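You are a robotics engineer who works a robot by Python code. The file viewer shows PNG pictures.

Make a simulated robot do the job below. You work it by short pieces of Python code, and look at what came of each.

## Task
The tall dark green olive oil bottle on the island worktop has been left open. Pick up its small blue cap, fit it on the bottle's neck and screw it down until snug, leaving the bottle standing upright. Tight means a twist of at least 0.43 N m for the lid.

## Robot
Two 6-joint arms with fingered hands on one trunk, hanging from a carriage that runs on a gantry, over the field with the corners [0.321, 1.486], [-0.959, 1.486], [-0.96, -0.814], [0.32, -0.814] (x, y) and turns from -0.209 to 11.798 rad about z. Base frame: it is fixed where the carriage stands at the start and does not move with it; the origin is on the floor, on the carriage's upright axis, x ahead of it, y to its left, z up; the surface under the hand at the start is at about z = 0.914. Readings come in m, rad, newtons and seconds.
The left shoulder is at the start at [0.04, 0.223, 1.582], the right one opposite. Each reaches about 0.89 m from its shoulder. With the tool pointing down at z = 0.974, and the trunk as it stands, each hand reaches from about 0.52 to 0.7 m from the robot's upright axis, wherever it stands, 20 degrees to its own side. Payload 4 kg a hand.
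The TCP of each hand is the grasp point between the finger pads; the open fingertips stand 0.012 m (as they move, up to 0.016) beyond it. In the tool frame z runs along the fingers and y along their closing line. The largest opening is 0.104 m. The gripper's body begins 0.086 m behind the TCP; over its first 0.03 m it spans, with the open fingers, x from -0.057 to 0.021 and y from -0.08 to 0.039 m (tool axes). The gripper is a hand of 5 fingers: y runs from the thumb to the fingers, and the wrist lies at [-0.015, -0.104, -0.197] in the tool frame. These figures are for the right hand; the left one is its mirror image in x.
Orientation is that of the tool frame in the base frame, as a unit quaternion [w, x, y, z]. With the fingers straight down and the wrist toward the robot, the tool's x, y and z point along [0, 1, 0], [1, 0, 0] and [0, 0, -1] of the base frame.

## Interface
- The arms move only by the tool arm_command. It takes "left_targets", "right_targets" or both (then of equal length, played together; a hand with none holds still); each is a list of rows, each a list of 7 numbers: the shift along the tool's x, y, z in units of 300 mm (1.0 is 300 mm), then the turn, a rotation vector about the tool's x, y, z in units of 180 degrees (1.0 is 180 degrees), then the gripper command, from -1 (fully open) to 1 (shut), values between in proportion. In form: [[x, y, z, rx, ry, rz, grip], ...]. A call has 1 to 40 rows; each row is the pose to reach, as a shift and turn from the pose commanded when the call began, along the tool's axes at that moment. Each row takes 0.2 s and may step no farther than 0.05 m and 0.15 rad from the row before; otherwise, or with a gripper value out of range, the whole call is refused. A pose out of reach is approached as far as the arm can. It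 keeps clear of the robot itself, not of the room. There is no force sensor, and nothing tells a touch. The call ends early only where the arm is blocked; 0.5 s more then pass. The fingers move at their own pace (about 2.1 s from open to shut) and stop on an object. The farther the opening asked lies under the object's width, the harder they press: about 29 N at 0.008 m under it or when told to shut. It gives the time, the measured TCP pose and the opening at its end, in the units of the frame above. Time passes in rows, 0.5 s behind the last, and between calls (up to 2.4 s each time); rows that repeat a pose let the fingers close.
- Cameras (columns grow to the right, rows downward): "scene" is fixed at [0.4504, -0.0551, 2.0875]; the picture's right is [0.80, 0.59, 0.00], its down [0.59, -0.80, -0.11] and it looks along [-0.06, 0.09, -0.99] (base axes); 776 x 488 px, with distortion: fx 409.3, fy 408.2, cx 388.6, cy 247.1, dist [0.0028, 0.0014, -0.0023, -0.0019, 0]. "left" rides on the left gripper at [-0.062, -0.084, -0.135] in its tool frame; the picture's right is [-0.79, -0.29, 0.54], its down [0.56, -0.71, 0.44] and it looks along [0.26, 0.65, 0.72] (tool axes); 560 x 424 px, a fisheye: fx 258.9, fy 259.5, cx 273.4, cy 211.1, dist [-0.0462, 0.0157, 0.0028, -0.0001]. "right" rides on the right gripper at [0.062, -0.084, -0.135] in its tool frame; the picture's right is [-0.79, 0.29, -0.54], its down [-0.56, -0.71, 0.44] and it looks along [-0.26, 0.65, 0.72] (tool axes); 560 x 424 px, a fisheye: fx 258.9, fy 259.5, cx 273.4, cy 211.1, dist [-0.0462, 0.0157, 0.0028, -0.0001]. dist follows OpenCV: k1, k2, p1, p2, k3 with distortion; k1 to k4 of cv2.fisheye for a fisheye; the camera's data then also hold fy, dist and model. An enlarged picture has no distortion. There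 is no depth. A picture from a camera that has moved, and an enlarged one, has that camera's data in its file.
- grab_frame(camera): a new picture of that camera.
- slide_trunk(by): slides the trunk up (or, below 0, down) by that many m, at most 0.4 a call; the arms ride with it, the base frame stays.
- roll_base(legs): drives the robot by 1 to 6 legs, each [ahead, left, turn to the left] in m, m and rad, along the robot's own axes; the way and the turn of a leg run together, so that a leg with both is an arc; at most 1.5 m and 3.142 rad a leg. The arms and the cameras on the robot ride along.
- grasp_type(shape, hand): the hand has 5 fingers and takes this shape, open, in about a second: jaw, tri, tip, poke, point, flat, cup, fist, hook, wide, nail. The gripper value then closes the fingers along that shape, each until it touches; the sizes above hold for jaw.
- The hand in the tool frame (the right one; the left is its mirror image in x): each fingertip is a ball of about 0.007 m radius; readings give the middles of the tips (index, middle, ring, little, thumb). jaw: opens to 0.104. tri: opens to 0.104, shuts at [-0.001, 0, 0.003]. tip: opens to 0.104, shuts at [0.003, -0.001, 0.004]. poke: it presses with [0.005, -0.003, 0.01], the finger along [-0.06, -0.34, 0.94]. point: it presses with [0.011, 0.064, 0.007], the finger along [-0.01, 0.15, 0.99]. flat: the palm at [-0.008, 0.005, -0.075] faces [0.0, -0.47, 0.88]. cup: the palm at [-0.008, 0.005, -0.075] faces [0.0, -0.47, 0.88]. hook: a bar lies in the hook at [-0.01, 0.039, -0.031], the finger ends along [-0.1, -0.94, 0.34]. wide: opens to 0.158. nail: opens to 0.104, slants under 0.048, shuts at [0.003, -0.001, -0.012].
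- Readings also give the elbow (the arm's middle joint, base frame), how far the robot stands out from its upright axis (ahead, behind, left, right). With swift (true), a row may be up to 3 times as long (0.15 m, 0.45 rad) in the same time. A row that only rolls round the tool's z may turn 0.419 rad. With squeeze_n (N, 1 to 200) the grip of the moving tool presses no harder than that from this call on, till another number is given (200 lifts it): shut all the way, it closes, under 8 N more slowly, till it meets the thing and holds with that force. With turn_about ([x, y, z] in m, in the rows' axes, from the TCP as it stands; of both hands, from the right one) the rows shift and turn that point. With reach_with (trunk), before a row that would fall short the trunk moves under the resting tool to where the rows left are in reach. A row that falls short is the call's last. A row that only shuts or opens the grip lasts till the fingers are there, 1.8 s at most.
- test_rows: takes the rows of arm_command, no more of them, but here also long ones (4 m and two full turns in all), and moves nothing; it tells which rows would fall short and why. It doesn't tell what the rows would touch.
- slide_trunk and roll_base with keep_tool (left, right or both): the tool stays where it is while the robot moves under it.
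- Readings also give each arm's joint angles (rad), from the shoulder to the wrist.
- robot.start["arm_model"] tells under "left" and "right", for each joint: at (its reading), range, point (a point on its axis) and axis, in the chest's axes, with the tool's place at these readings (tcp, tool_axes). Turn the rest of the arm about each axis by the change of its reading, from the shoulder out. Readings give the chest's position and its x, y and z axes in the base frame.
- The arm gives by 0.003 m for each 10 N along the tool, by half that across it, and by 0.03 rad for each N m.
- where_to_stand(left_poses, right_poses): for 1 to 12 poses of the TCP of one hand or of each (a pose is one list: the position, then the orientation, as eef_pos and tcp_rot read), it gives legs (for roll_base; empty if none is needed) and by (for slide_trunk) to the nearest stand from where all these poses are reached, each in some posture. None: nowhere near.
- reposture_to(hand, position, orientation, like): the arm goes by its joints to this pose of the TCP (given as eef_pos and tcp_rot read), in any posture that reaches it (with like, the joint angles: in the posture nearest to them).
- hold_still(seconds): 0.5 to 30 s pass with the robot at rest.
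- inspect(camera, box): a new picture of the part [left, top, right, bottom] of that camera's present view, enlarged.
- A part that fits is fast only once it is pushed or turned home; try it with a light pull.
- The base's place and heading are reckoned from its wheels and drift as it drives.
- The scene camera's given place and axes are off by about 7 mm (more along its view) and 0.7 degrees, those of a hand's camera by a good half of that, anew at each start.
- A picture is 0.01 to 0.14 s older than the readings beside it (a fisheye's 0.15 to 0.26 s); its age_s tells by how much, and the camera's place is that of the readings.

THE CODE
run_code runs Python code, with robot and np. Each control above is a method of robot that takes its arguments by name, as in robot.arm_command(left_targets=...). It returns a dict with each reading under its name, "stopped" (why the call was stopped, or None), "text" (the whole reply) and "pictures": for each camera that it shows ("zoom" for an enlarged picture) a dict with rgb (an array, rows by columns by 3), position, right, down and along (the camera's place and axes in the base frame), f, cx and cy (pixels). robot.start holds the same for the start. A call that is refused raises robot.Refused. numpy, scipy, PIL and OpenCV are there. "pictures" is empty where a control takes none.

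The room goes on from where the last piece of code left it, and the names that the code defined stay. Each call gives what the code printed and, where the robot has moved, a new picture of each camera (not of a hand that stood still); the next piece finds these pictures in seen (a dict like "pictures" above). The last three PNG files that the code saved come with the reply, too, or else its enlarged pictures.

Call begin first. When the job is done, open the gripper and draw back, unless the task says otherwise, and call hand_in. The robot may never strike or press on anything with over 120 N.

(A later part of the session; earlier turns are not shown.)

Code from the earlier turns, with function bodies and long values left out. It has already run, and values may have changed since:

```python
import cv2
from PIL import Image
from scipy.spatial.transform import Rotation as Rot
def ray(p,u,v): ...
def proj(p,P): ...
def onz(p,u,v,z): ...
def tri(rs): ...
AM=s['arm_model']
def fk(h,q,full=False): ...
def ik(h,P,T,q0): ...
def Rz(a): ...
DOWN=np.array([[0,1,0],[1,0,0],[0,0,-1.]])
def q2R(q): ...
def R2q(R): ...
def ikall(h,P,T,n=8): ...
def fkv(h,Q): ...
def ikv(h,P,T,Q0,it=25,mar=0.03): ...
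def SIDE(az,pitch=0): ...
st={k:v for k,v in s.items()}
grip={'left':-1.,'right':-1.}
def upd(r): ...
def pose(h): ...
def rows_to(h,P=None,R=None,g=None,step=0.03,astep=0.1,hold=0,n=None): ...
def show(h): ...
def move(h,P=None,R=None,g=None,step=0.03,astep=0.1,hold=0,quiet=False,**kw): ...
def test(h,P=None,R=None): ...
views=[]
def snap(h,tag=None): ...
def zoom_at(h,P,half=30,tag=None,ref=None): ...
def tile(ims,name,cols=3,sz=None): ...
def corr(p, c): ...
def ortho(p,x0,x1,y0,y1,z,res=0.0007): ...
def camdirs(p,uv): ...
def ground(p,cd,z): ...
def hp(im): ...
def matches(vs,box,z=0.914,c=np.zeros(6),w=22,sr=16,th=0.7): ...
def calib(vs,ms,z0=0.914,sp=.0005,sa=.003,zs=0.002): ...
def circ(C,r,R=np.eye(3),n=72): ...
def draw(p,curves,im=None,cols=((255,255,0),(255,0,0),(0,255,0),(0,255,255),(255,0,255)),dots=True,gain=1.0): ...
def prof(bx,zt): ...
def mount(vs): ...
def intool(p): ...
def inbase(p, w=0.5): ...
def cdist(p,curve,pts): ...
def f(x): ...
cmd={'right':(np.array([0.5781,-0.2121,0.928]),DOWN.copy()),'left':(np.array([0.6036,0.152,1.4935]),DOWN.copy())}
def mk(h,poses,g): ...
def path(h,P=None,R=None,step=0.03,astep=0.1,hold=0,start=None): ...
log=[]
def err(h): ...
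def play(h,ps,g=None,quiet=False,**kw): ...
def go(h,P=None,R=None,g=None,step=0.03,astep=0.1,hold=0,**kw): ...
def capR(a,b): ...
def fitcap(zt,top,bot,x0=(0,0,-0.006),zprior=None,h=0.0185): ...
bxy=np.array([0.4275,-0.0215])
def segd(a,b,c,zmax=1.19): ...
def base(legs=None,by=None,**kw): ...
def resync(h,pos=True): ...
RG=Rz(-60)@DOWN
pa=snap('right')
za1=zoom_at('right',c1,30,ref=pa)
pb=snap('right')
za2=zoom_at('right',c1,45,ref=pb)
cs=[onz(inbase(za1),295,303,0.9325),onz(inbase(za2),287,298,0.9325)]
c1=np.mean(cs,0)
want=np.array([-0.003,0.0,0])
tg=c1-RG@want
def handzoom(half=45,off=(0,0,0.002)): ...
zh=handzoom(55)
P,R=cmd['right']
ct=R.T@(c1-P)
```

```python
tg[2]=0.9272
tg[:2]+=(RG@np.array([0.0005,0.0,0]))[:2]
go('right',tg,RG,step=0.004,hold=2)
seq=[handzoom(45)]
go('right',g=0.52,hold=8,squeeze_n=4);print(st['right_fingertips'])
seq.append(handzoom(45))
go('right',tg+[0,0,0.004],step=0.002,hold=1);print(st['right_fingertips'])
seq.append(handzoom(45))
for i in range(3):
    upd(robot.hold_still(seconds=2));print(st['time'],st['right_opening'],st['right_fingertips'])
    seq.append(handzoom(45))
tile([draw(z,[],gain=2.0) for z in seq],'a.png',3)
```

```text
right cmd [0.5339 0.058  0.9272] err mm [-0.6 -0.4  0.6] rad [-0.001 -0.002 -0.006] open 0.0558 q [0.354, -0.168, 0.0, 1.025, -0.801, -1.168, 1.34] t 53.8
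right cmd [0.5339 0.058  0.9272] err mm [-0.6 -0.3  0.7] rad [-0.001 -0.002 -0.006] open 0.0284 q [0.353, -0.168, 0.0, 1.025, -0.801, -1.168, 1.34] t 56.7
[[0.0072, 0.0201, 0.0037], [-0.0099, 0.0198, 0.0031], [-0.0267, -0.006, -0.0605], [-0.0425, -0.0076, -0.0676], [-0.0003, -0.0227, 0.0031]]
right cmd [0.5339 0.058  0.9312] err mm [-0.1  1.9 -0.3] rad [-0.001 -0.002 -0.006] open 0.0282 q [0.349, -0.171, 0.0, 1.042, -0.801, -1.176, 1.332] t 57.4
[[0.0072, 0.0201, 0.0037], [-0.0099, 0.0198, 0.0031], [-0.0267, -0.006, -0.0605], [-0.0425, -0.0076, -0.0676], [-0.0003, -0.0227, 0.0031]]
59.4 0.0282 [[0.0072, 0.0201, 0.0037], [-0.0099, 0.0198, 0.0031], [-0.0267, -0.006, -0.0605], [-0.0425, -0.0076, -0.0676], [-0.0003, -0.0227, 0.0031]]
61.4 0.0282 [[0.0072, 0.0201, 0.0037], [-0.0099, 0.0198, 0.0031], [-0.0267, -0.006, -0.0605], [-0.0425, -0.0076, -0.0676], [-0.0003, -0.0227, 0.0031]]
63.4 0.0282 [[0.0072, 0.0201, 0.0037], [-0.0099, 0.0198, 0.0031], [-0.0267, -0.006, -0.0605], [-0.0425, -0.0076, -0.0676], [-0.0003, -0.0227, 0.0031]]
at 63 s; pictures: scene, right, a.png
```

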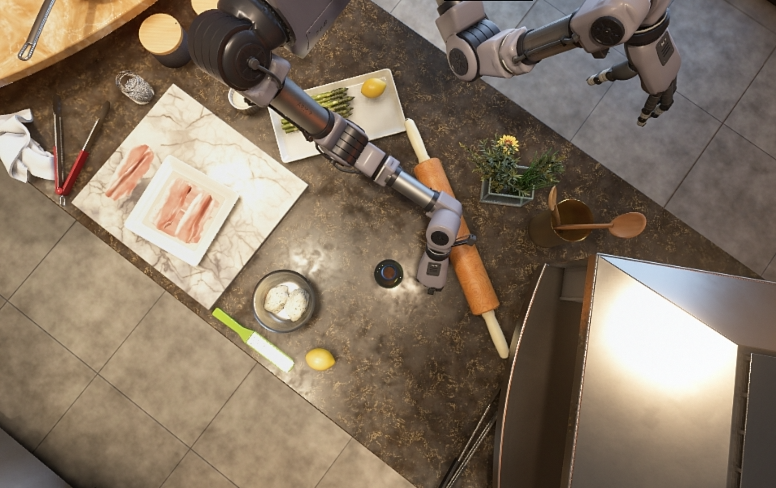

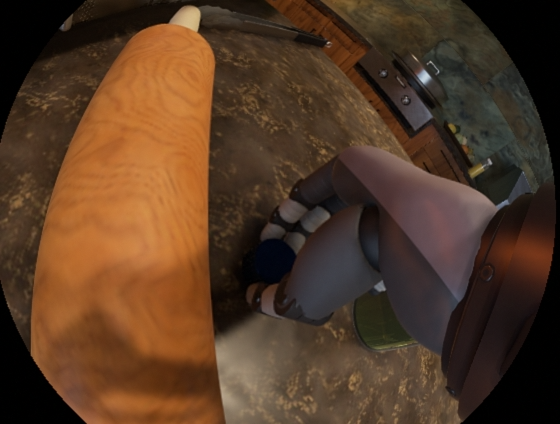

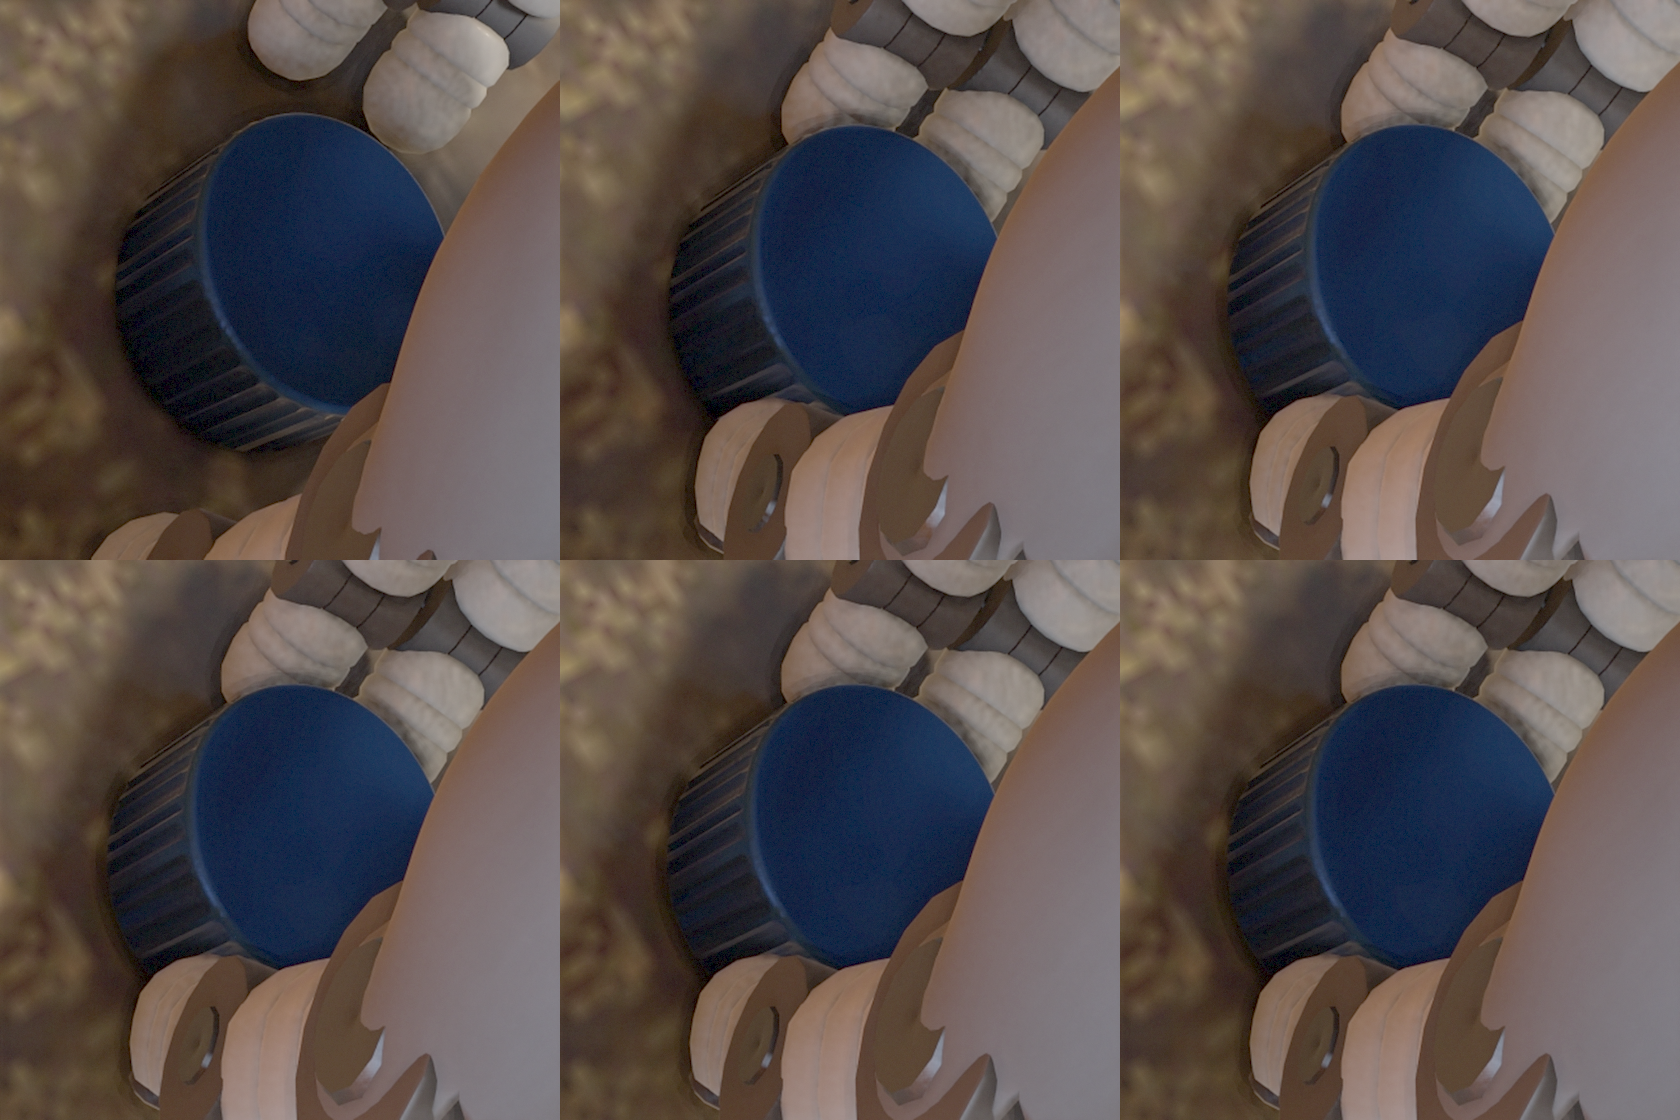

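```python
def bluemask(im):
    f=cv2.GaussianBlur(im,(0,0),1.5).astype(float)
    m=((f[...,2]>1.5*f[...,0]+4)&(f[...,2]>f[...,1]+5)).astype(np.uint8)
    n,l,stt,ce=cv2.connectedComponentsWithStats(m)
    if n<2: return None
    k=1+stt[1:,4].argmax();return stt[k].tolist(),ce[k].round(1).tolist()
print([bluemask(z['rgb']) for z in seq])
seq2=[]
for dz in (0.012,0.016,0.024):
    go('right',cmd['right'][0]+[0,0,dz],step=0.005,hold=1);print(st['right_fingertips'])
    seq2.append(handzoom(45));print(bluemask(seq2[-1]['rgb']))
tile([draw(z,[],gain=2.0) for z in seq2],'a.png',3)
```

```text
[([188, 116, 254, 298, 50983], [312.9, 253.0]), ([176, 126, 260, 286, 50116], [303.8, 260.7]), ([169, 125, 264, 281, 49785], [299.5, 257.9]), ([171, 125, 262, 281, 49606], [299.8, 257.8]), ([170, 125, 263, 280, 49499], [299.9, 257.7]), ([175, 125, 258, 280, 49396], [300.1, 257.6])]
right cmd [0.5339 0.058  0.9432] err mm [-0.1  0.6  0.5] rad [-0.003 -0.003 -0.006] open 0.0282 q [0.344, -0.176, 0.0, 1.091, -0.794, -1.21, 1.299] t 64.3
[[0.0072, 0.0201, 0.0037], [-0.0099, 0.0198, 0.0031], [-0.0267, -0.006, -0.0605], [-0.0425, -0.0076, -0.0676], [-0.0003, -0.0227, 0.0031]]
([174, 125, 259, 280, 49567], [299.7, 257.6])
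right cmd [0.5339 0.058  0.9592] err mm [0.  1.3 0.3] rad [-0.003 -0.003 -0.006] open 0.0282 q [0.342, -0.185, 0.0, 1.145, -0.789, -1.248, 1.262] t 65.5
[[0.0072, 0.0201, 0.0037], [-0.0099, 0.0198, 0.0031], [-0.0267, -0.006, -0.0605], [-0.0425, -0.0076, -0.0676], [-0.0003, -0.0227, 0.0031]]
([158, 125, 275, 281, 50887], [297.6, 259.6])
right cmd [0.5339 0.058  0.9832] err mm [-0.2 -0.4 -0.5] rad [-0.001 -0.002 -0.004] open 0.0282 q [0.339, -0.192, 0.0, 1.229, -0.778, -1.307, 1.204] t 66.8
[[0.0072, 0.0201, 0.0037], [-0.0099, 0.0198, 0.0031], [-0.0267, -0.006, -0.0605], [-0.0425, -0.0076, -0.0676], [-0.0003, -0.0227, 0.0031]]
([115, 125, 318, 280, 52664], [292.1, 262.5])
at 67 s; pictures: scene, right, a.png
```

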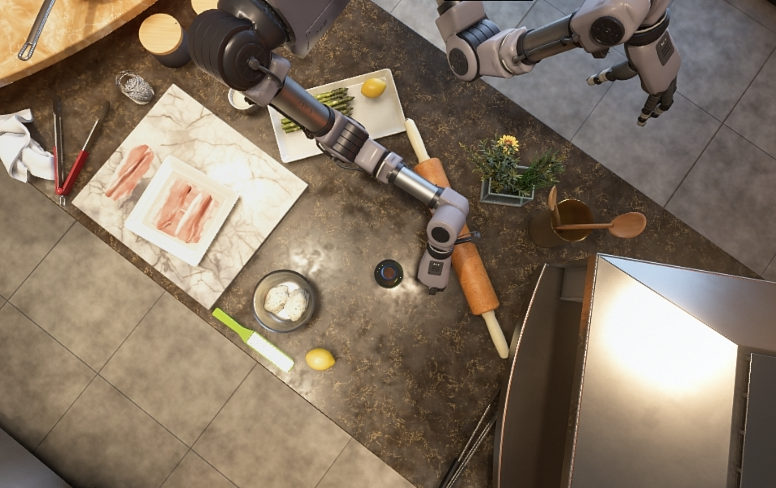

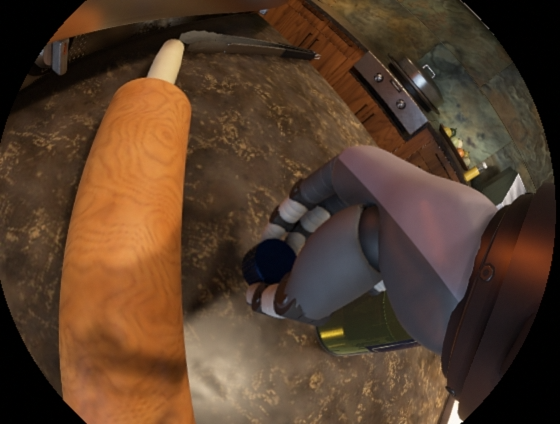

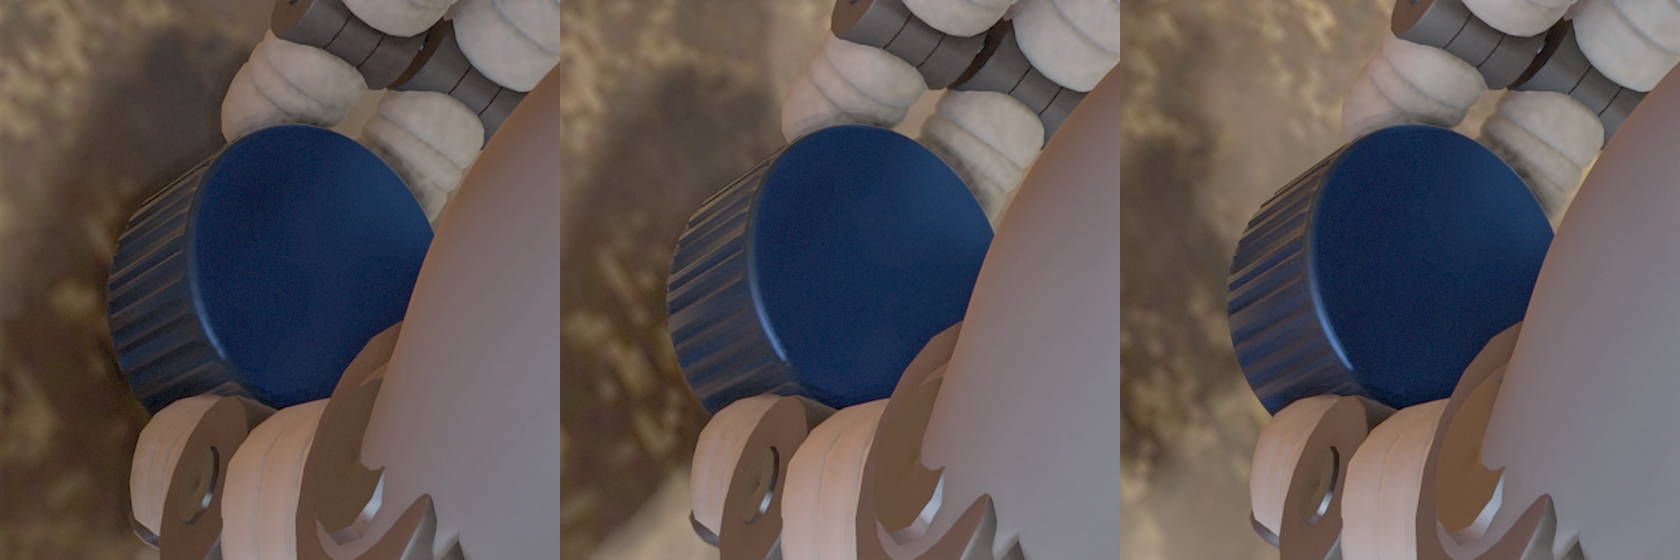

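```python
seq2=[]
for P,a in (((0.54,0.062,1.10),-60),((0.55,0.068,1.19),-55),((0.56,0.065,1.25),-15)):
    go('right',P,Rz(a)@DOWN,step=0.01,astep=0.05,hold=1)
    seq2.append(handzoom(45));print(bluemask(seq2[-1]['rgb']))
    if st['right_opening']<0.027: break
tile([draw(z,[],gain=2.0) for z in seq2],'a.png',3)
```

```text
time: 68.6
left_eef_pos: [0.5779, 0.4775, 1.394]
left_tcp_rot: [0.0, 0.705, 0.71, 0.0]
left_opening: 0.1036
left_shape: jaw
left_fingertips: [[-0.0106, 0.0576, 0.0031], [0.0094, 0.0584, 0.0046], [0.031, 0.0589, -0.0003], [0.0547, 0.0551, -0.0176], [0.0, -0.0589, 0.002]]
left_joint angles: [1.004, -0.344, 0.0, 1.649, -0.354, -2.002, -0.03]
left_elbow: [0.3043, 0.4281, 1.3355]
right_eef_pos: [0.5365, 0.0614, 1.0486]
right_tcp_rot: [0.001, 0.967, 0.256, 0.001]
right_opening: 0.0282
right_shape: tri
right_fingertips: [[0.0072, 0.0201, 0.0037], [-0.0099, 0.0198, 0.0031], [-0.0267, -0.006, -0.0605], [-0.0425, -0.0076, -0.0676], [-0.0003, -0.0227, 0.0031]]
right_joint angles: [0.379, -0.222, 0.0, 1.381, -0.782, -1.454, 1.079]
right_elbow: [0.1685, 0.175, 1.1842]
right hand out of reach, approached as far as the arm can: row 7 (row 7: the arm would meet the robot's body; short by 0.004 m and 0.0 rad)
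right joints allow a turn about the tool's z of: [1.745, -3.491]
trunk travel left (down, up): [-0.655, 0.145]
robot x, y, heading: [-0.0249, 0.319, 0.008]
stands out: [0.68, 0.094, 0.294, 0.326]
chest position: [-0.0239, 0.3208, 1.4824]
chest axes: [[1.0, 0.0062, 0.0], [-0.0062, 1.0, 0.0], [0.0, 0.0, 1.0]]
right cmd [0.54  0.062 1.1  ] err mm [ -3.5  -0.6 -51.4] rad [-0.001 -0.002 -0.006] open 0.0282 q [0.379, -0.222, 0.0, 1.381, -0.782, -1.454, 1.079] t 68.6
([186, 125, 247, 280, 49882], [299.8, 258.2])
right cmd [0.55  0.068 1.19 ] err mm [ -2.2  -2.7 -52.5] rad [ 0.003 -0.001 -0.002] open 0.0288 q [0.485, -0.248, 0.0, 1.525, -0.766, -1.611, 0.85] t 71.2
([171, 124, 264, 285, 50659], [302.4, 259.6])
right cmd [0.56  0.065 1.25 ] err mm [ -1.3  -2.  -52.1] rad [-0.001  0.002 -0.005] open 0.0288 q [0.527, -0.119, 0.0, 1.787, -0.284, -1.681, 0.175] t 74.3
([116, 124, 318, 288, 56509], [289.3, 267.7])
at 74 s; pictures: scene, right, a.png
```

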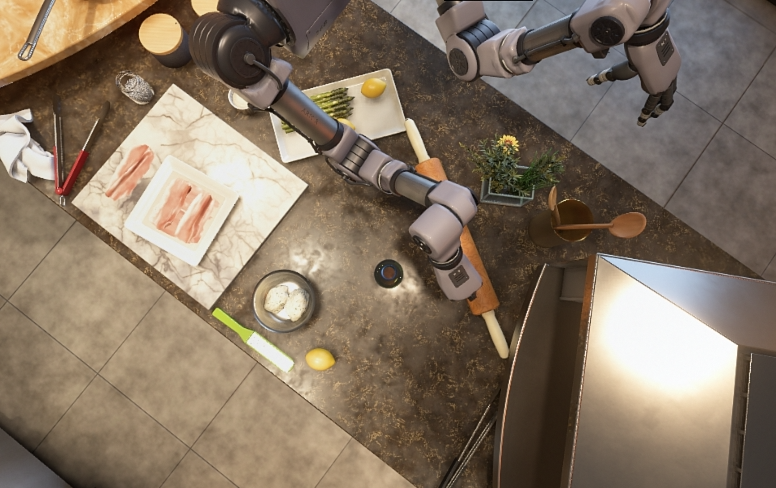

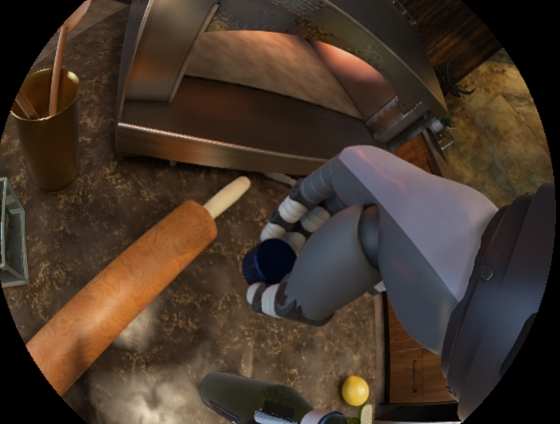

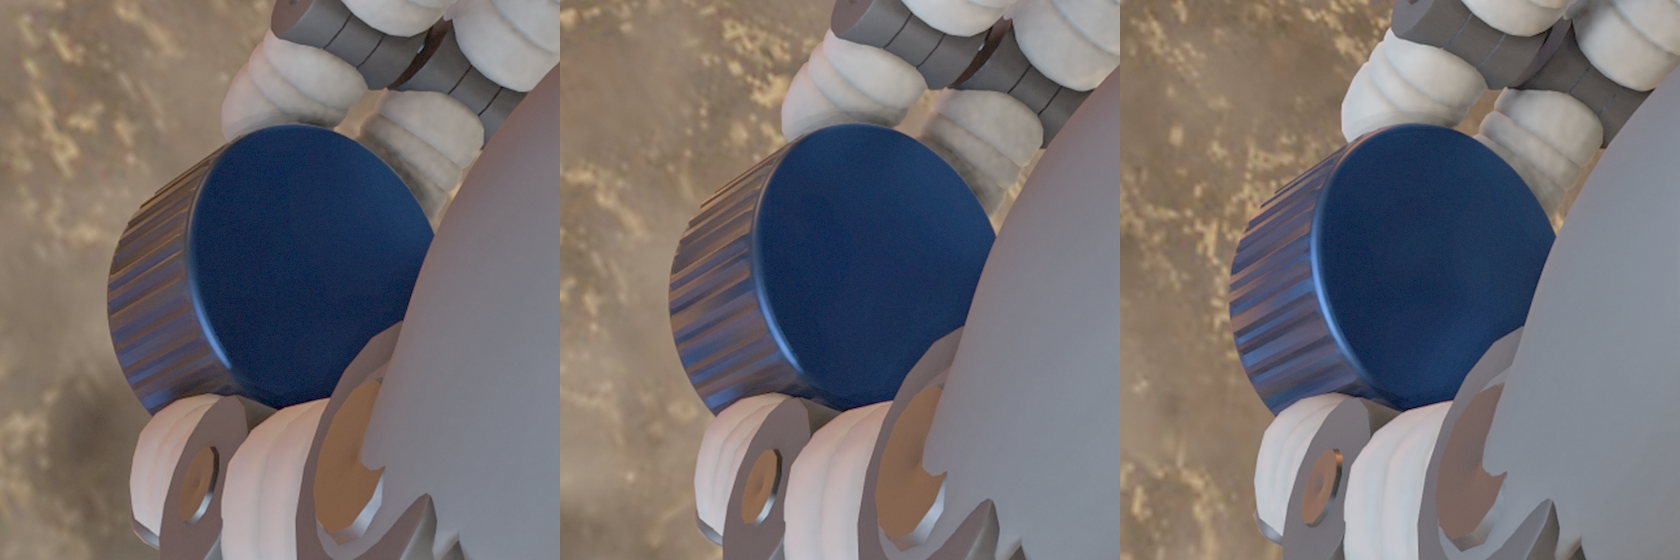

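```python
def play(h,ps,g=None,quiet=False,**kw):
    if g is None: g=grip[h]
    r=upd(robot.arm_command(**{h+'_targets':mk(h,ps,g)},**kw))
    grip[h]=g[-1] if hasattr(g,'__len__') else g
    cmd[h]=ps[-1]
    e=err(h);log.append((h,st['time'],*e))
    if not quiet: print(h,'cmd',cmd[h][0],'err mm',e[0].round(1),'rad',e[1].round(3),'open',st[h+'_opening'],'q',st[h+'_joint angles'],'t',st['time'])
    if r.get('stopped') or 'short' in r['text'] or 'out of reach' in r['text'] or np.linalg.norm(e[0])>12:
        print(r['text']);resync(h);raise RuntimeError('move fell short')
    return r
resync('right')
print(robot.test_rows(right_targets=mk('right',path('right',[0.57,0.05,1.255],Rz(0)@DOWN,0.01,0.05),0.52))['text'])
go('right',[0.57,0.05,1.255],Rz(0)@DOWN,step=0.01,astep=0.05,hold=1)
def PQ(P,R): return [*map(float,P),*R2q(R)]
for azw in (-75,-70,-60):
  for zl_ in (1.05,1.06):
    for yaws in ((0,35,70),(15,45,80),(25,55,90)):
        L=SIDE(azw)
        r=robot.where_to_stand(left_poses=[PQ(np.r_[bxy,zl_],L),PQ(np.r_[bxy,zl_]-0.07*L[:,2],L)],right_poses=[PQ(np.r_[bxy,z_],Rz(a)@DOWN) for a in yaws for z_ in (1.183,1.215)])
        print(azw,zl_,yaws,r['text'])
```

```text
every row is in reach
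right fingertips at the last pose, as now bent (base frame): [[0.591, 0.057, 1.251], [0.592, 0.04, 1.251], [0.564, 0.022, 1.316], [0.562, 0.007, 1.322], [0.547, 0.05, 1.252]]
right cmd [0.57  0.05  1.255] err mm [-1.6 -0.5  1.4] rad [ 0.004 -0.001  0.   ] open 0.0288 q [0.654, 0.019, 0.0, 1.824, 0.019, -1.831, 0.012] t 75.8
-75 1.05 (0, 35, 70) legs: None
by: None
-75 1.05 (15, 45, 80) legs: None
by: None
-75 1.05 (25, 55, 90) legs: None
by: None
-75 1.06 (0, 35, 70) legs: None
by: None
-75 1.06 (15, 45, 80) legs: None
by: None
-75 1.06 (25, 55, 90) legs: None
by: None
-70 1.05 (0, 35, 70) legs: None
by: None
-70 1.05 (15, 45, 80) legs: None
by: None
-70 1.05 (25, 55, 90) legs: None
by: None
-70 1.06 (0, 35, 70) legs: None
by: None
-70 1.06 (15, 45, 80) legs: None
by: None
-70 1.06 (25, 55, 90) legs: None
by: None
-60 1.05 (0, 35, 70) legs: None
by: None
-60 1.05 (15, 45, 80) legs: None
by: None
-60 1.05 (25, 55, 90) legs: None
by: None
-60 1.06 (0, 35, 70) legs: None
by: None
-60 1.06 (15, 45, 80) legs: None
by: None
-60 1.06 (25, 55, 90) legs: None
by: None
at 76 s; pictures: scene, right
```

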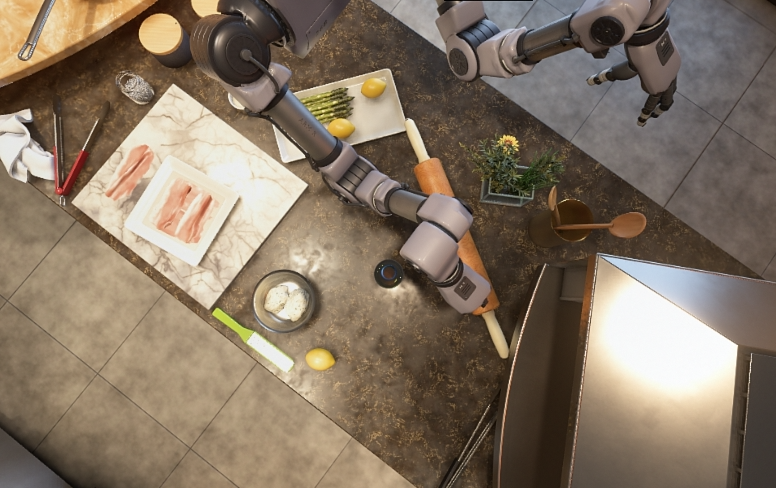

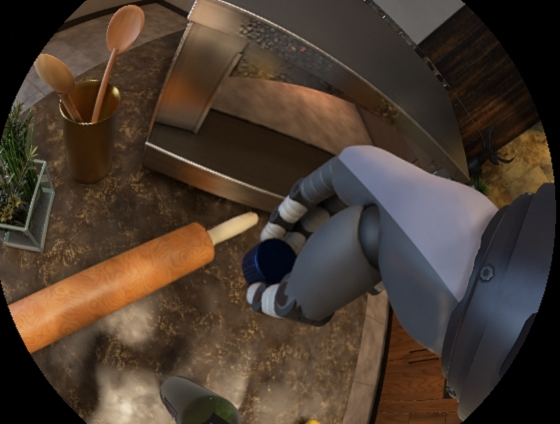

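```python
import re
def chest(): return np.array(st['chest position']),np.array(st['chest axes']).T
def w_fk(h,q):
    c,A=chest();P,T=fk(h,q);return c+A@P,A@T
def tst(h,ps): return robot.test_rows(**{h+'_targets':mk(h,ps,grip[h])})['text']
q0=np.array(st['right_joint angles'])
for j1 in (0.1,0.3,0.45,0.6,0.75,0.9,1.1):
    qs=[q0+(np.array([j1,0,0,1.2,0,-1.2,0])-q0)*t for t in (0.33,0.66,1)]
    j2s=np.arange(-0.1,-0.41,-0.01)
    qs+=[np.array([j1,j2,0,1.2,0,-1.2,0]) for j2 in j2s]
    t=tst('right',[w_fk('right',q) for q in qs])
    m=re.search(r'rows? (\d+)',t)
    print(j1,None if not m else j2s[int(m.group(1))-4].round(2),t[:160].replace('\n',' | '))
```

```text
0.1 -0.21 right hand would fall short: row 15, 16, 17, 18, 19, 20, 21, 22, 23, 24, 25, 26, 27, 28, 29, 30, 31, 32, 33, 34 (row 15: the arm would meet the robot's body; sh
0.3 -0.21 right hand would fall short: row 15, 16, 17, 18, 19, 20, 21, 22, 23, 24, 25, 26, 27, 28, 29, 30, 31, 32, 33, 34 (row 15: the arm would meet the robot's body; sh
0.45 -0.26 right hand would fall short: row 20, 21, 22, 23, 24, 25, 26, 27, 28, 29, 30, 31, 32, 33, 34 (row 20: the arm would meet the robot's body; short by 0.007 m and 0
0.6 -0.32 right hand would fall short: row 26, 27, 28, 29, 30, 31, 32, 33, 34 (row 26: the arm would meet the robot's body; short by 0.009 m and 0.017 rad; the last pose 
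0.75 -0.37 right hand would fall short: row 31, 32, 33, 34 (row 31: the arm would meet the robot's body; short by 0.009 m and 0.017 rad; the last pose is in reach with the
0.9 None every row is in reach | right fingertips at the last pose, as now bent (base frame): [[0.725, 0.345, 1.284], [0.732, 0.33, 1.28], [0.698, 0.287, 1.329], [0.7, 0.2
1.1 None every row is in reach | right fingertips at the last pose, as now bent (base frame): [[0.751, 0.345, 1.429], [0.758, 0.33, 1.426], [0.715, 0.287, 1.467], [0.716,
at 76 s; pictures: scene
```

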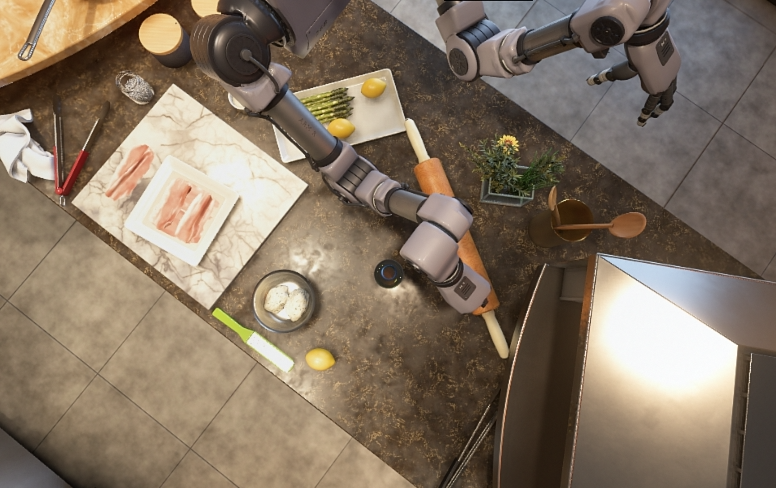

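```python
def j2min(j1): return np.interp(j1,[0.3,0.45,0.6,0.75,0.9],[-0.20,-0.25,-0.31,-0.36,-0.40])
def okq(Q,e,m=0.012): return (e<1e-3)&(Q[:,1]>j2min(Q[:,0])+m)&(Q[:,3]>0.25)
ya=np.arange(-100,121,10);azs=np.arange(-130,-39,5)
xs=np.array([0.56,0.58,0.6,0.62,0.64,0.66,0.68]);ys=np.array([-0.2,-0.18,-0.16,-0.14,-0.12,-0.10])
def longest(o,v):
    best=(0,None);i=0
    while i<len(o):
        if o[i]:
            j=i
            while j+1<len(o) and o[j+1]: j+=1
            if j-i+1>best[0]: best=(j-i+1,(v[i],v[j]))
            i=j
        i+=1
    return best[1]
fm=lambda t:'    -    ' if t is None else '%4d:%-4d'%t
for cz in (1.52,1.49,1.46,1.43,1.40):
    G=np.array([(x,y,1.19-cz,a) for y in ys for x in xs for a in ya])
    T=Rot.from_euler('z',G[:,3:4],degrees=True).as_matrix()@DOWN
    Q,e=ikv('right',G[:,:3],T,np.tile(AM['right']['at'],(len(G),1)),mar=0.03)
    okr=okq(Q,e).reshape(len(ys),len(xs),len(ya))
    oks=[]
    for pitch in (0,15):
        G=np.array([(x,y,1.055-cz,a) for y in ys for x in xs for a in azs])
        T=np.array([SIDE(a,pitch) for a in G[:,3]]);ok=np.zeros(len(G),bool)
        for sd in ([0.5,-0.2,0,0.8,1.7,-.6,-0.6],[0.5,-.2,0,0.8,-1.2,.6,2.2]):
            Q,e=ikv('left',G[:,:3],T,np.tile(sd,(len(G),1)),mar=0.03);ok|=okq(Q,e)
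        oks.append(ok.reshape(len(ys),len(xs),len(azs)))
    print('cz',cz,xs)
    for j,y in enumerate(ys):
        print('%5.2f'%y,'|'.join(fm(longest(okr[j,k],ya))+fm(longest(oks[0][j,k],azs))+fm(longest(oks[1][j,k],azs)) for k in range(len(xs))))
print(SIDE(-90,15))
```

```text
cz 1.52 [0.56 0.58 0.6  0.62 0.64 0.66 0.68]
-0.20   10:80      -    -105:-105|   0:80      -        -    |   0:90      -        -    | -20:100     -        -    |-100:100     -        -    |-100:90      -        -    | -90:80      -        -    
-0.18   20:80   -90:-90     -    |  10:80      -        -    |  10:90      -     -95:-95 |   0:100     -        -    | -10:100     -        -    | -90:90      -        -    | -80:80      -        -    
-0.16   30:80      -        -    |  20:80   -85:-85     -    |  20:90      -     -95:-95 |  10:120     -     -90:-90 |   0:110     -        -    | -10:90      -        -    | -80:80      -        -    
-0.14   40:80   -95:-95 -110:-110|  30:80      -    -105:-100|  30:90   -80:-80  -95:-95 |  20:120     -     -90:-90 |  10:110     -     -85:-85 |   0:90      -     -75:-75 | -10:80      -        -    
-0.12   50:80   -95:-95 -110:-100|  40:80   -90:-85 -105:-95 |  40:90   -80:-80 -100:-90 |  30:120  -70:-70  -95:-90 |  20:110     -     -85:-85 |  10:90      -     -80:-80 |   0:80      -     -65:-60 
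-0.10   60:80  -100:-90 -110:-95 |  50:90   -90:-85 -105:-95 |  40:100  -85:-80 -100:-90 |  40:120  -75:-70  -95:-85 |  30:110     -     -90:-80 |  20:90      -     -80:-80 |  10:80      -     -70:-70 
cz 1.49 [0.56 0.58 0.6  0.62 0.64 0.66 0.68]
-0.20   10:70      -        -    |   0:70      -        -    | -10:80      -    -100:-100| -20:90      -        -    |-100:110     -        -    |-100:90      -        -    | -90:80      -        -    
-0.18   20:70  -100:-100    -    |  10:70   -95:-95     -    |  10:80      -        -    |   0:90   -75:-75     -    | -20:110     -        -    |-100:100     -        -    | -90:80      -        -    
-0.16   30:70  -100:-100-115:-115|  20:70   -95:-95 -110:-110|  20:80   -90:-90 -105:-105|  10:90   -80:-80     -    |   0:110     -     -90:-90 | -10:100     -     -85:-85 | -80:90      -     -75:-75 
-0.14   40:70  -105:-100-115:-105|  30:70  -100:-95 -110:-100|  30:80   -90:-90 -105:-95 |  20:90   -85:-85 -100:-90 |  10:110  -75:-75  -95:-90 |   0:100     -     -85:-85 | -20:90      -        -    
-0.12   50:70  -105:-100-115:-100|  40:70  -100:-95 -110:-100|  30:80   -95:-90 -105:-95 |  30:90   -85:-85 -100:-90 |  20:110  -80:-75  -95:-85 |  10:100  -65:-60  -90:-85 |   0:90      -     -80:-80 
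-0.10   60:70  -105:-95 -120:-100|  50:80  -100:-90 -115:-95 |  40:80   -95:-85 -105:-90 |  40:100  -90:-80 -100:-90 |  30:110  -80:-75  -95:-85 |  20:100  -70:-55  -90:-80 |  10:90      -     -85:-75 
cz 1.46 [0.56 0.58 0.6  0.62 0.64 0.66 0.68]
-0.20    0:60      -        -    |   0:60      -        -    | -10:70   -95:-95     -    | -20:80      -        -    |-100:90      -     -95:-95 |-100:100     -        -    | -90:90      -        -    
-0.18   20:60      -    -120:-120|  10:60      -    -105:-105|   0:70   -95:-95     -    | -10:80   -90:-90     -    | -20:90      -        -    |-100:100     -     -90:-90 | -90:90      -        -    
-0.16   30:50  -110:-110-120:-110|  20:60  -105:-105-115:-105|  10:70  -100:-95 -110:-110|  10:80   -90:-90 -105:-105|   0:90   -85:-85     -    | -20:100  -75:-75  -90:-90 | -90:90      -     -85:-85 
-0.14   40:50  -110:-105-120:-105|  30:60  -105:-100-115:-105|  20:70  -100:-95 -110:-100|  20:80   -95:-90 -105:-95 |  10:110  -85:-85 -100:-90 |   0:100  -80:-75  -95:-85 | -20:90      -     -85:-85 
-0.12   40:50  -110:-100-120:-105|  40:60  -105:-100-115:-100|  30:70  -100:-95 -110:-95 |  30:80   -95:-90 -105:-90 |  20:110  -90:-85 -100:-90 |  10:100  -80:-75  -95:-85 |   0:90   -70:-60  -90:-80 
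-0.10   50:60  -115:-100-125:-100|  50:70  -110:-95 -120:-95 |  40:70  -105:-90 -115:-95 |  30:90   -95:-90 -110:-90 |  30:110  -90:-85 -100:-85 |  20:100  -85:-75  -95:-80 |  10:90   -75:-65  -90:-80 
cz 1.43 [0.56 0.58 0.6  0.62 0.64 0.66 0.68]
-0.20    0:40      -    -115:-115| -10:50      -    -110:-110| -10:60      -    -105:-105| -30:70   -95:-95 -100:-100| -90:80      -    -100:-100|-100:100  -80:-80  -95:-95 | -90:90      -        -    
-0.18   10:40  -115:-115-125:-125|  10:50  -110:-110-120:-120|   0:60  -105:-105-105:-105| -10:70      -    -100:-100| -30:80   -90:-90  -95:-95 |-100:100     -     -95:-95 | -90:90      -     -90:-90 
-0.16   20:40  -115:-110-125:-110|  20:50  -110:-105-120:-105|  10:60  -105:-100-115:-105|   0:70  -100:-100-110:-100| -10:80   -95:-90 -105:-95 | -20:100  -85:-85  -95:-90 | -90:90      -     -90:-85 
-0.14   30:40  -115:-105-125:-110|  30:50  -110:-105-120:-105|  20:60  -105:-100-115:-100|  10:70  -100:-95 -110:-95 |  10:80   -95:-90 -105:-90 | -10:100  -90:-85 -100:-90 | -20:90   -80:-80  -95:-85 
-0.12   40:40  -120:-105-125:-105|  40:50  -115:-100-120:-100|  30:60  -110:-95 -115:-100|  20:70  -100:-95 -110:-95 |  20:90   -95:-90 -105:-90 |  10:100  -90:-85 -100:-85 | -10:90   -85:-80  -95:-80 
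-0.10     -    -120:-100-130:-100|  50:50  -115:-100-125:-100|  40:60  -110:-95 -120:-95 |  30:80  -105:-90 -115:-90 |  20:90  -100:-85 -105:-85 |  20:100  -90:-85 -100:-85 |  10:90   -85:-75  -95:-80 
cz 1.4 [0.56 0.58 0.6  0.62 0.64 0.66 0.68]
-0.20    0:10      -    -120:-120| -10:30      -    -120:-115| -20:50      -    -115:-110| -80:60      -    -110:-105| -80:70      -    -105:-100| -90:80   -90:-90 -100:-100| -90:90      -        -    
-0.18   10:20  -120:-115-125:-115|   0:30  -115:-110-120:-110| -10:50  -110:-110-115:-105| -20:60  -105:-105-110:-100| -40:70      -    -105:-100| -90:100  -90:-90 -100:-95 | -90:90   -85:-85  -95:-95 
-0.16   20:20  -120:-110-130:-115|  10:30  -115:-110-125:-110|  10:50  -110:-105-120:-105|   0:60  -105:-100-115:-100| -10:70  -100:-95 -110:-95 | -30:100  -95:-90 -100:-90 | -90:90   -85:-85  -95:-90 
-0.14     -    -120:-110-130:-110|  20:30  -115:-105-125:-105|  20:50  -110:-100-120:-100|  10:60  -105:-95 -115:-95 |   0:70  -100:-95 -110:-95 | -10:100  -95:-90 -105:-90 | -20:90   -90:-85 -100:-85 
-0.12     -    -125:-105-130:-105|  30:40  -120:-105-125:-105|  30:50  -115:-100-120:-100|  20:60  -110:-95 -115:-95 |  10:80  -100:-90 -110:-90 |   0:100  -95:-85 -105:-85 |   0:90   -90:-85 -100:-80 
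-0.10     -    -125:-105-130:-105|  40:40  -120:-100-125:-100|  40:50  -115:-95 -120:-95 |  30:60  -110:-95 -115:-90 |  20:80  -105:-90 -110:-85 |  10:100 -100:-85 -105:-85 |  10:90   -90:-80 -100:-80 
[[-0.      1.      0.    ]
 [ 0.2588  0.     -0.9659]
 [-0.9659  0.     -0.2588]]
at 76 s; pictures: none, as the robot has not moved
```

```python
G=np.array([(x,y,cz,az,pt) for x in (0.63,0.64,0.65,0.66,0.67) for y in (-0.14,-0.125,-0.11,-0.095) for cz in (1.48,1.46,1.44,1.42) for az in np.arange(-100,-69,2.5) for pt in (0,8)])
T=np.array([SIDE(g[3],g[4]) for g in G])
Pl=np.c_[G[:,:2],1.055-G[:,2]]
Q,e=ikv('left',Pl,T,np.tile([0.5,-0.2,0,0.8,1.7,-.6,-0.6],(len(G),1)),mar=0.01)
Q2,e2=ikv('left',Pl-0.08*T[:,:,2]*[1,1,0],T,Q.copy(),mar=0.01)
m2=np.minimum(Q[:,1]-j2min(Q[:,0]),Q2[:,1]-j2min(Q2[:,0]))
ok=(e<1e-3)&(e2<1e-3)&(Q[:,3]>0.5)&(Q[:,5]<-0.25)
RR={}
for key in sorted(set(map(tuple,G[:,:3]))):
    ya=np.arange(-40,121,5);o=np.ones(len(ya),bool)
    for z_ in (1.18,1.215):
        Qr,er=ikv('right',np.tile([key[0],key[1],z_-key[2]],(len(ya),1)),Rot.from_euler('z',ya[:,None],degrees=True).as_matrix()@DOWN,np.tile(AM['right']['at'],(len(ya),1)),mar=0.03,it=15)
        o&=okq(Qr,er)
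    RR[key]=longest(o,ya)
rows=[(round(m2[i],3),tuple(G[i].round(3).tolist()),RR[tuple(G[i,:3])],Q[i].round(2).tolist()) for i in np.where(ok)[0] if RR[tuple(G[i,:3])] and np.diff(RR[tuple(G[i,:3])])[0]>=65]
rows.sort(key=lambda r:-r[0])
for r in rows[:14]: print(r)
print()
for r in [r for r in rows if r[1][4]==0][:8]: print(r)
```

```text
(np.float64(0.206), (0.66, -0.095, 1.44, -97.5, 8.0), (np.int64(20), np.int64(100)), [0.82, -0.17, 0.0, 0.5, 1.5, -0.89, -0.3])
(np.float64(0.201), (0.65, -0.095, 1.44, -100.0, 8.0), (np.int64(20), np.int64(110)), [0.8, -0.17, 0.0, 0.55, 1.47, -0.94, -0.27])
(np.float64(0.2), (0.67, -0.095, 1.42, -92.5, 0.0), (np.int64(10), np.int64(95)), [0.79, -0.17, 0.0, 0.54, 1.67, -0.85, -0.32])
(np.float64(0.195), (0.67, -0.095, 1.42, -97.5, 8.0), (np.int64(10), np.int64(95)), [0.81, -0.18, 0.0, 0.59, 1.43, -0.89, -0.2])
(np.float64(0.194), (0.66, -0.095, 1.42, -95.0, 0.0), (np.int64(15), np.int64(105)), [0.76, -0.17, 0.0, 0.59, 1.62, -0.89, -0.28])
(np.float64(0.193), (0.66, -0.095, 1.42, -100.0, 8.0), (np.int64(15), np.int64(105)), [0.79, -0.18, 0.0, 0.62, 1.41, -0.94, -0.18])
(np.float64(0.191), (0.65, -0.095, 1.42, -97.5, 0.0), (np.int64(20), np.int64(95)), [0.74, -0.17, 0.0, 0.63, 1.59, -0.93, -0.24])
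(np.float64(0.19), (0.64, -0.095, 1.46, -92.5, 0.0), (np.int64(25), np.int64(100)), [0.72, -0.16, 0.0, 0.5, 1.74, -0.87, -0.44])
(np.float64(0.188), (0.63, -0.095, 1.48, -97.5, 8.0), (np.int64(30), np.int64(95)), [0.74, -0.17, 0.0, 0.51, 1.55, -0.9, -0.39])
(np.float64(0.188), (0.67, -0.11, 1.42, -97.5, 8.0), (np.int64(5), np.int64(100)), [0.85, -0.2, 0.0, 0.5, 1.46, -0.87, -0.26])
(np.float64(0.183), (0.66, -0.11, 1.42, -100.0, 8.0), (np.int64(10), np.int64(105)), [0.83, -0.2, 0.0, 0.55, 1.43, -0.92, -0.23])
(np.float64(0.182), (0.65, -0.11, 1.42, -97.5, 0.0), (np.int64(15), np.int64(90)), [0.78, -0.19, 0.0, 0.55, 1.62, -0.92, -0.29])
(np.float64(0.181), (0.67, -0.095, 1.44, -87.5, 0.0), (np.int64(15), np.int64(95)), [0.74, -0.18, 0.0, 0.54, 1.74, -0.77, -0.41])
(np.float64(0.175), (0.66, -0.095, 1.46, -92.5, 8.0), (np.int64(20), np.int64(100)), [0.75, -0.18, 0.0, 0.57, 1.52, -0.8, -0.32])

(np.float64(0.2), (0.67, -0.095, 1.42, -92.5, 0.0), (np.int64(10), np.int64(95)), [0.79, -0.17, 0.0, 0.54, 1.67, -0.85, -0.32])
(np.float64(0.194), (0.66, -0.095, 1.42, -95.0, 0.0), (np.int64(15), np.int64(105)), [0.76, -0.17, 0.0, 0.59, 1.62, -0.89, -0.28])
(np.float64(0.191), (0.65, -0.095, 1.42, -97.5, 0.0), (np.int64(20), np.int64(95)), [0.74, -0.17, 0.0, 0.63, 1.59, -0.93, -0.24])
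(np.float64(0.19), (0.64, -0.095, 1.46, -92.5, 0.0), (np.int64(25), np.int64(100)), [0.72, -0.16, 0.0, 0.5, 1.74, -0.87, -0.44])
(np.float64(0.182), (0.65, -0.11, 1.42, -97.5, 0.0), (np.int64(15), np.int64(90)), [0.78, -0.19, 0.0, 0.55, 1.62, -0.92, -0.29])
(np.float64(0.181), (0.67, -0.095, 1.44, -87.5, 0.0), (np.int64(15), np.int64(95)), [0.74, -0.18, 0.0, 0.54, 1.74, -0.77, -0.41])
(np.float64(0.174), (0.63, -0.095, 1.48, -90.0, 0.0), (np.int64(30), np.int64(95)), [0.68, -0.16, 0.0, 0.51, 1.79, -0.84, -0.51])
(np.float64(0.17), (0.66, -0.11, 1.44, -90.0, 0.0), (np.int64(10), np.int64(105)), [0.76, -0.19, 0.0, 0.51, 1.73, -0.79, -0.42])
at 76 s; pictures: none, as the robot has not moved
```

```python
def drive_to(x,y):
    c,A=chest();d=A.T@np.array([x-c[0],y-c[1],0]);return base(legs=[[float(d[0]),float(d[1]),0.]])
def heading():
    c,A=chest();return np.arctan2(A[1,0],A[0,0])
def turn_to(a): return base(legs=[[0.,0.,float(a-heading())]])
def capok():
    print('opening',st['right_opening']);assert st['right_opening']>0.027
TH=np.radians(35);stand=bxy-(Rz(35)@[0.645,-0.11,0])[:2];print(stand)
drive_to(-0.07,0.07);capok()
turn_to(0.3);capok()
drive_to(-0.12,-0.14);capok()
turn_to(TH);capok()
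drive_to(*stand);capok()
zh=handzoom(45);print(bluemask(zh['rgb']))
Image.fromarray(draw(zh,[],gain=2)).save('a.png')
```

```text
[-0.1639 -0.3014]
robot [-0.0712, 0.0763, 0.003] chest [-0.0724, 0.0785, 1.4816] [1.0, 0.0016, 0.0] {'right': (array([ 0.5201, -0.1949,  1.2542]), array([ 0.5, -0.9,  0.9]), array([ 0.003, -0.   , -0.004])), 'left': (array([0.5317, 0.231 , 1.394 ]), array([-0.6,  2.2, -0.6]), array([0.   , 0.   , 0.001]))}
opening 0.0316
robot [-0.0734, 0.0787, 0.302] chest [-0.0723, 0.0782, 1.4816] [0.9548, 0.2972, 0.0] {'right': (array([ 0.5746, -0.0078,  1.2542]), array([ 0.5, -1.6,  1.1]), array([ 0.004, -0.001, -0.005])), 'left': (array([0.4597, 0.4025, 1.394 ]), array([-1. ,  1.7,  0.5]), array([-0.001, -0.002,  0.002]))}
opening 0.0316
robot [-0.1182, -0.1365, 0.306] chest [-0.1188, -0.139, 1.4818] [0.9543, 0.2987, 0.0] {'right': (array([ 0.5282, -0.224 ,  1.2544]), array([-0.3, -1.6,  0.3]), array([ 0.004, -0.001, -0.003])), 'left': (array([0.4127, 0.1861, 1.3942]), array([-2.2,  0.5,  0.2]), array([ 0.002, -0.001,  0.   ]))}
opening 0.0316
robot [-0.1153, -0.1398, 0.613] chest [-0.1187, -0.1391, 1.4818] [0.818, 0.5752, 0.0] {'right': (array([ 0.5235, -0.023 ,  1.2544]), array([ 1.1, -1.2,  0.2]), array([ 0.004, -0.002, -0.001])), 'left': (array([0.2885, 0.3324, 1.3942]), array([-2. ,  0.8, -0.1]), array([0., 0., 0.]))}
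opening 0.0316
robot [-0.166, -0.3016, 0.616] chest [-0.1648, -0.3017, 1.4818] [0.8191, 0.5737, -0.0001] {'right': (array([ 0.4776, -0.1868,  1.2544]), array([ 0. , -0. ,  1.1]), array([ 0.003,  0.001, -0.002])), 'left': (array([0.2433, 0.1691, 1.3942]), array([-1.7,  1.1, -0.7]), array([-0.001, -0.002, -0.001]))}
opening 0.0304
([115, 127, 323, 288, 63904], [279.4, 269.5])
at 85 s; pictures: scene, right, left, a.png
```

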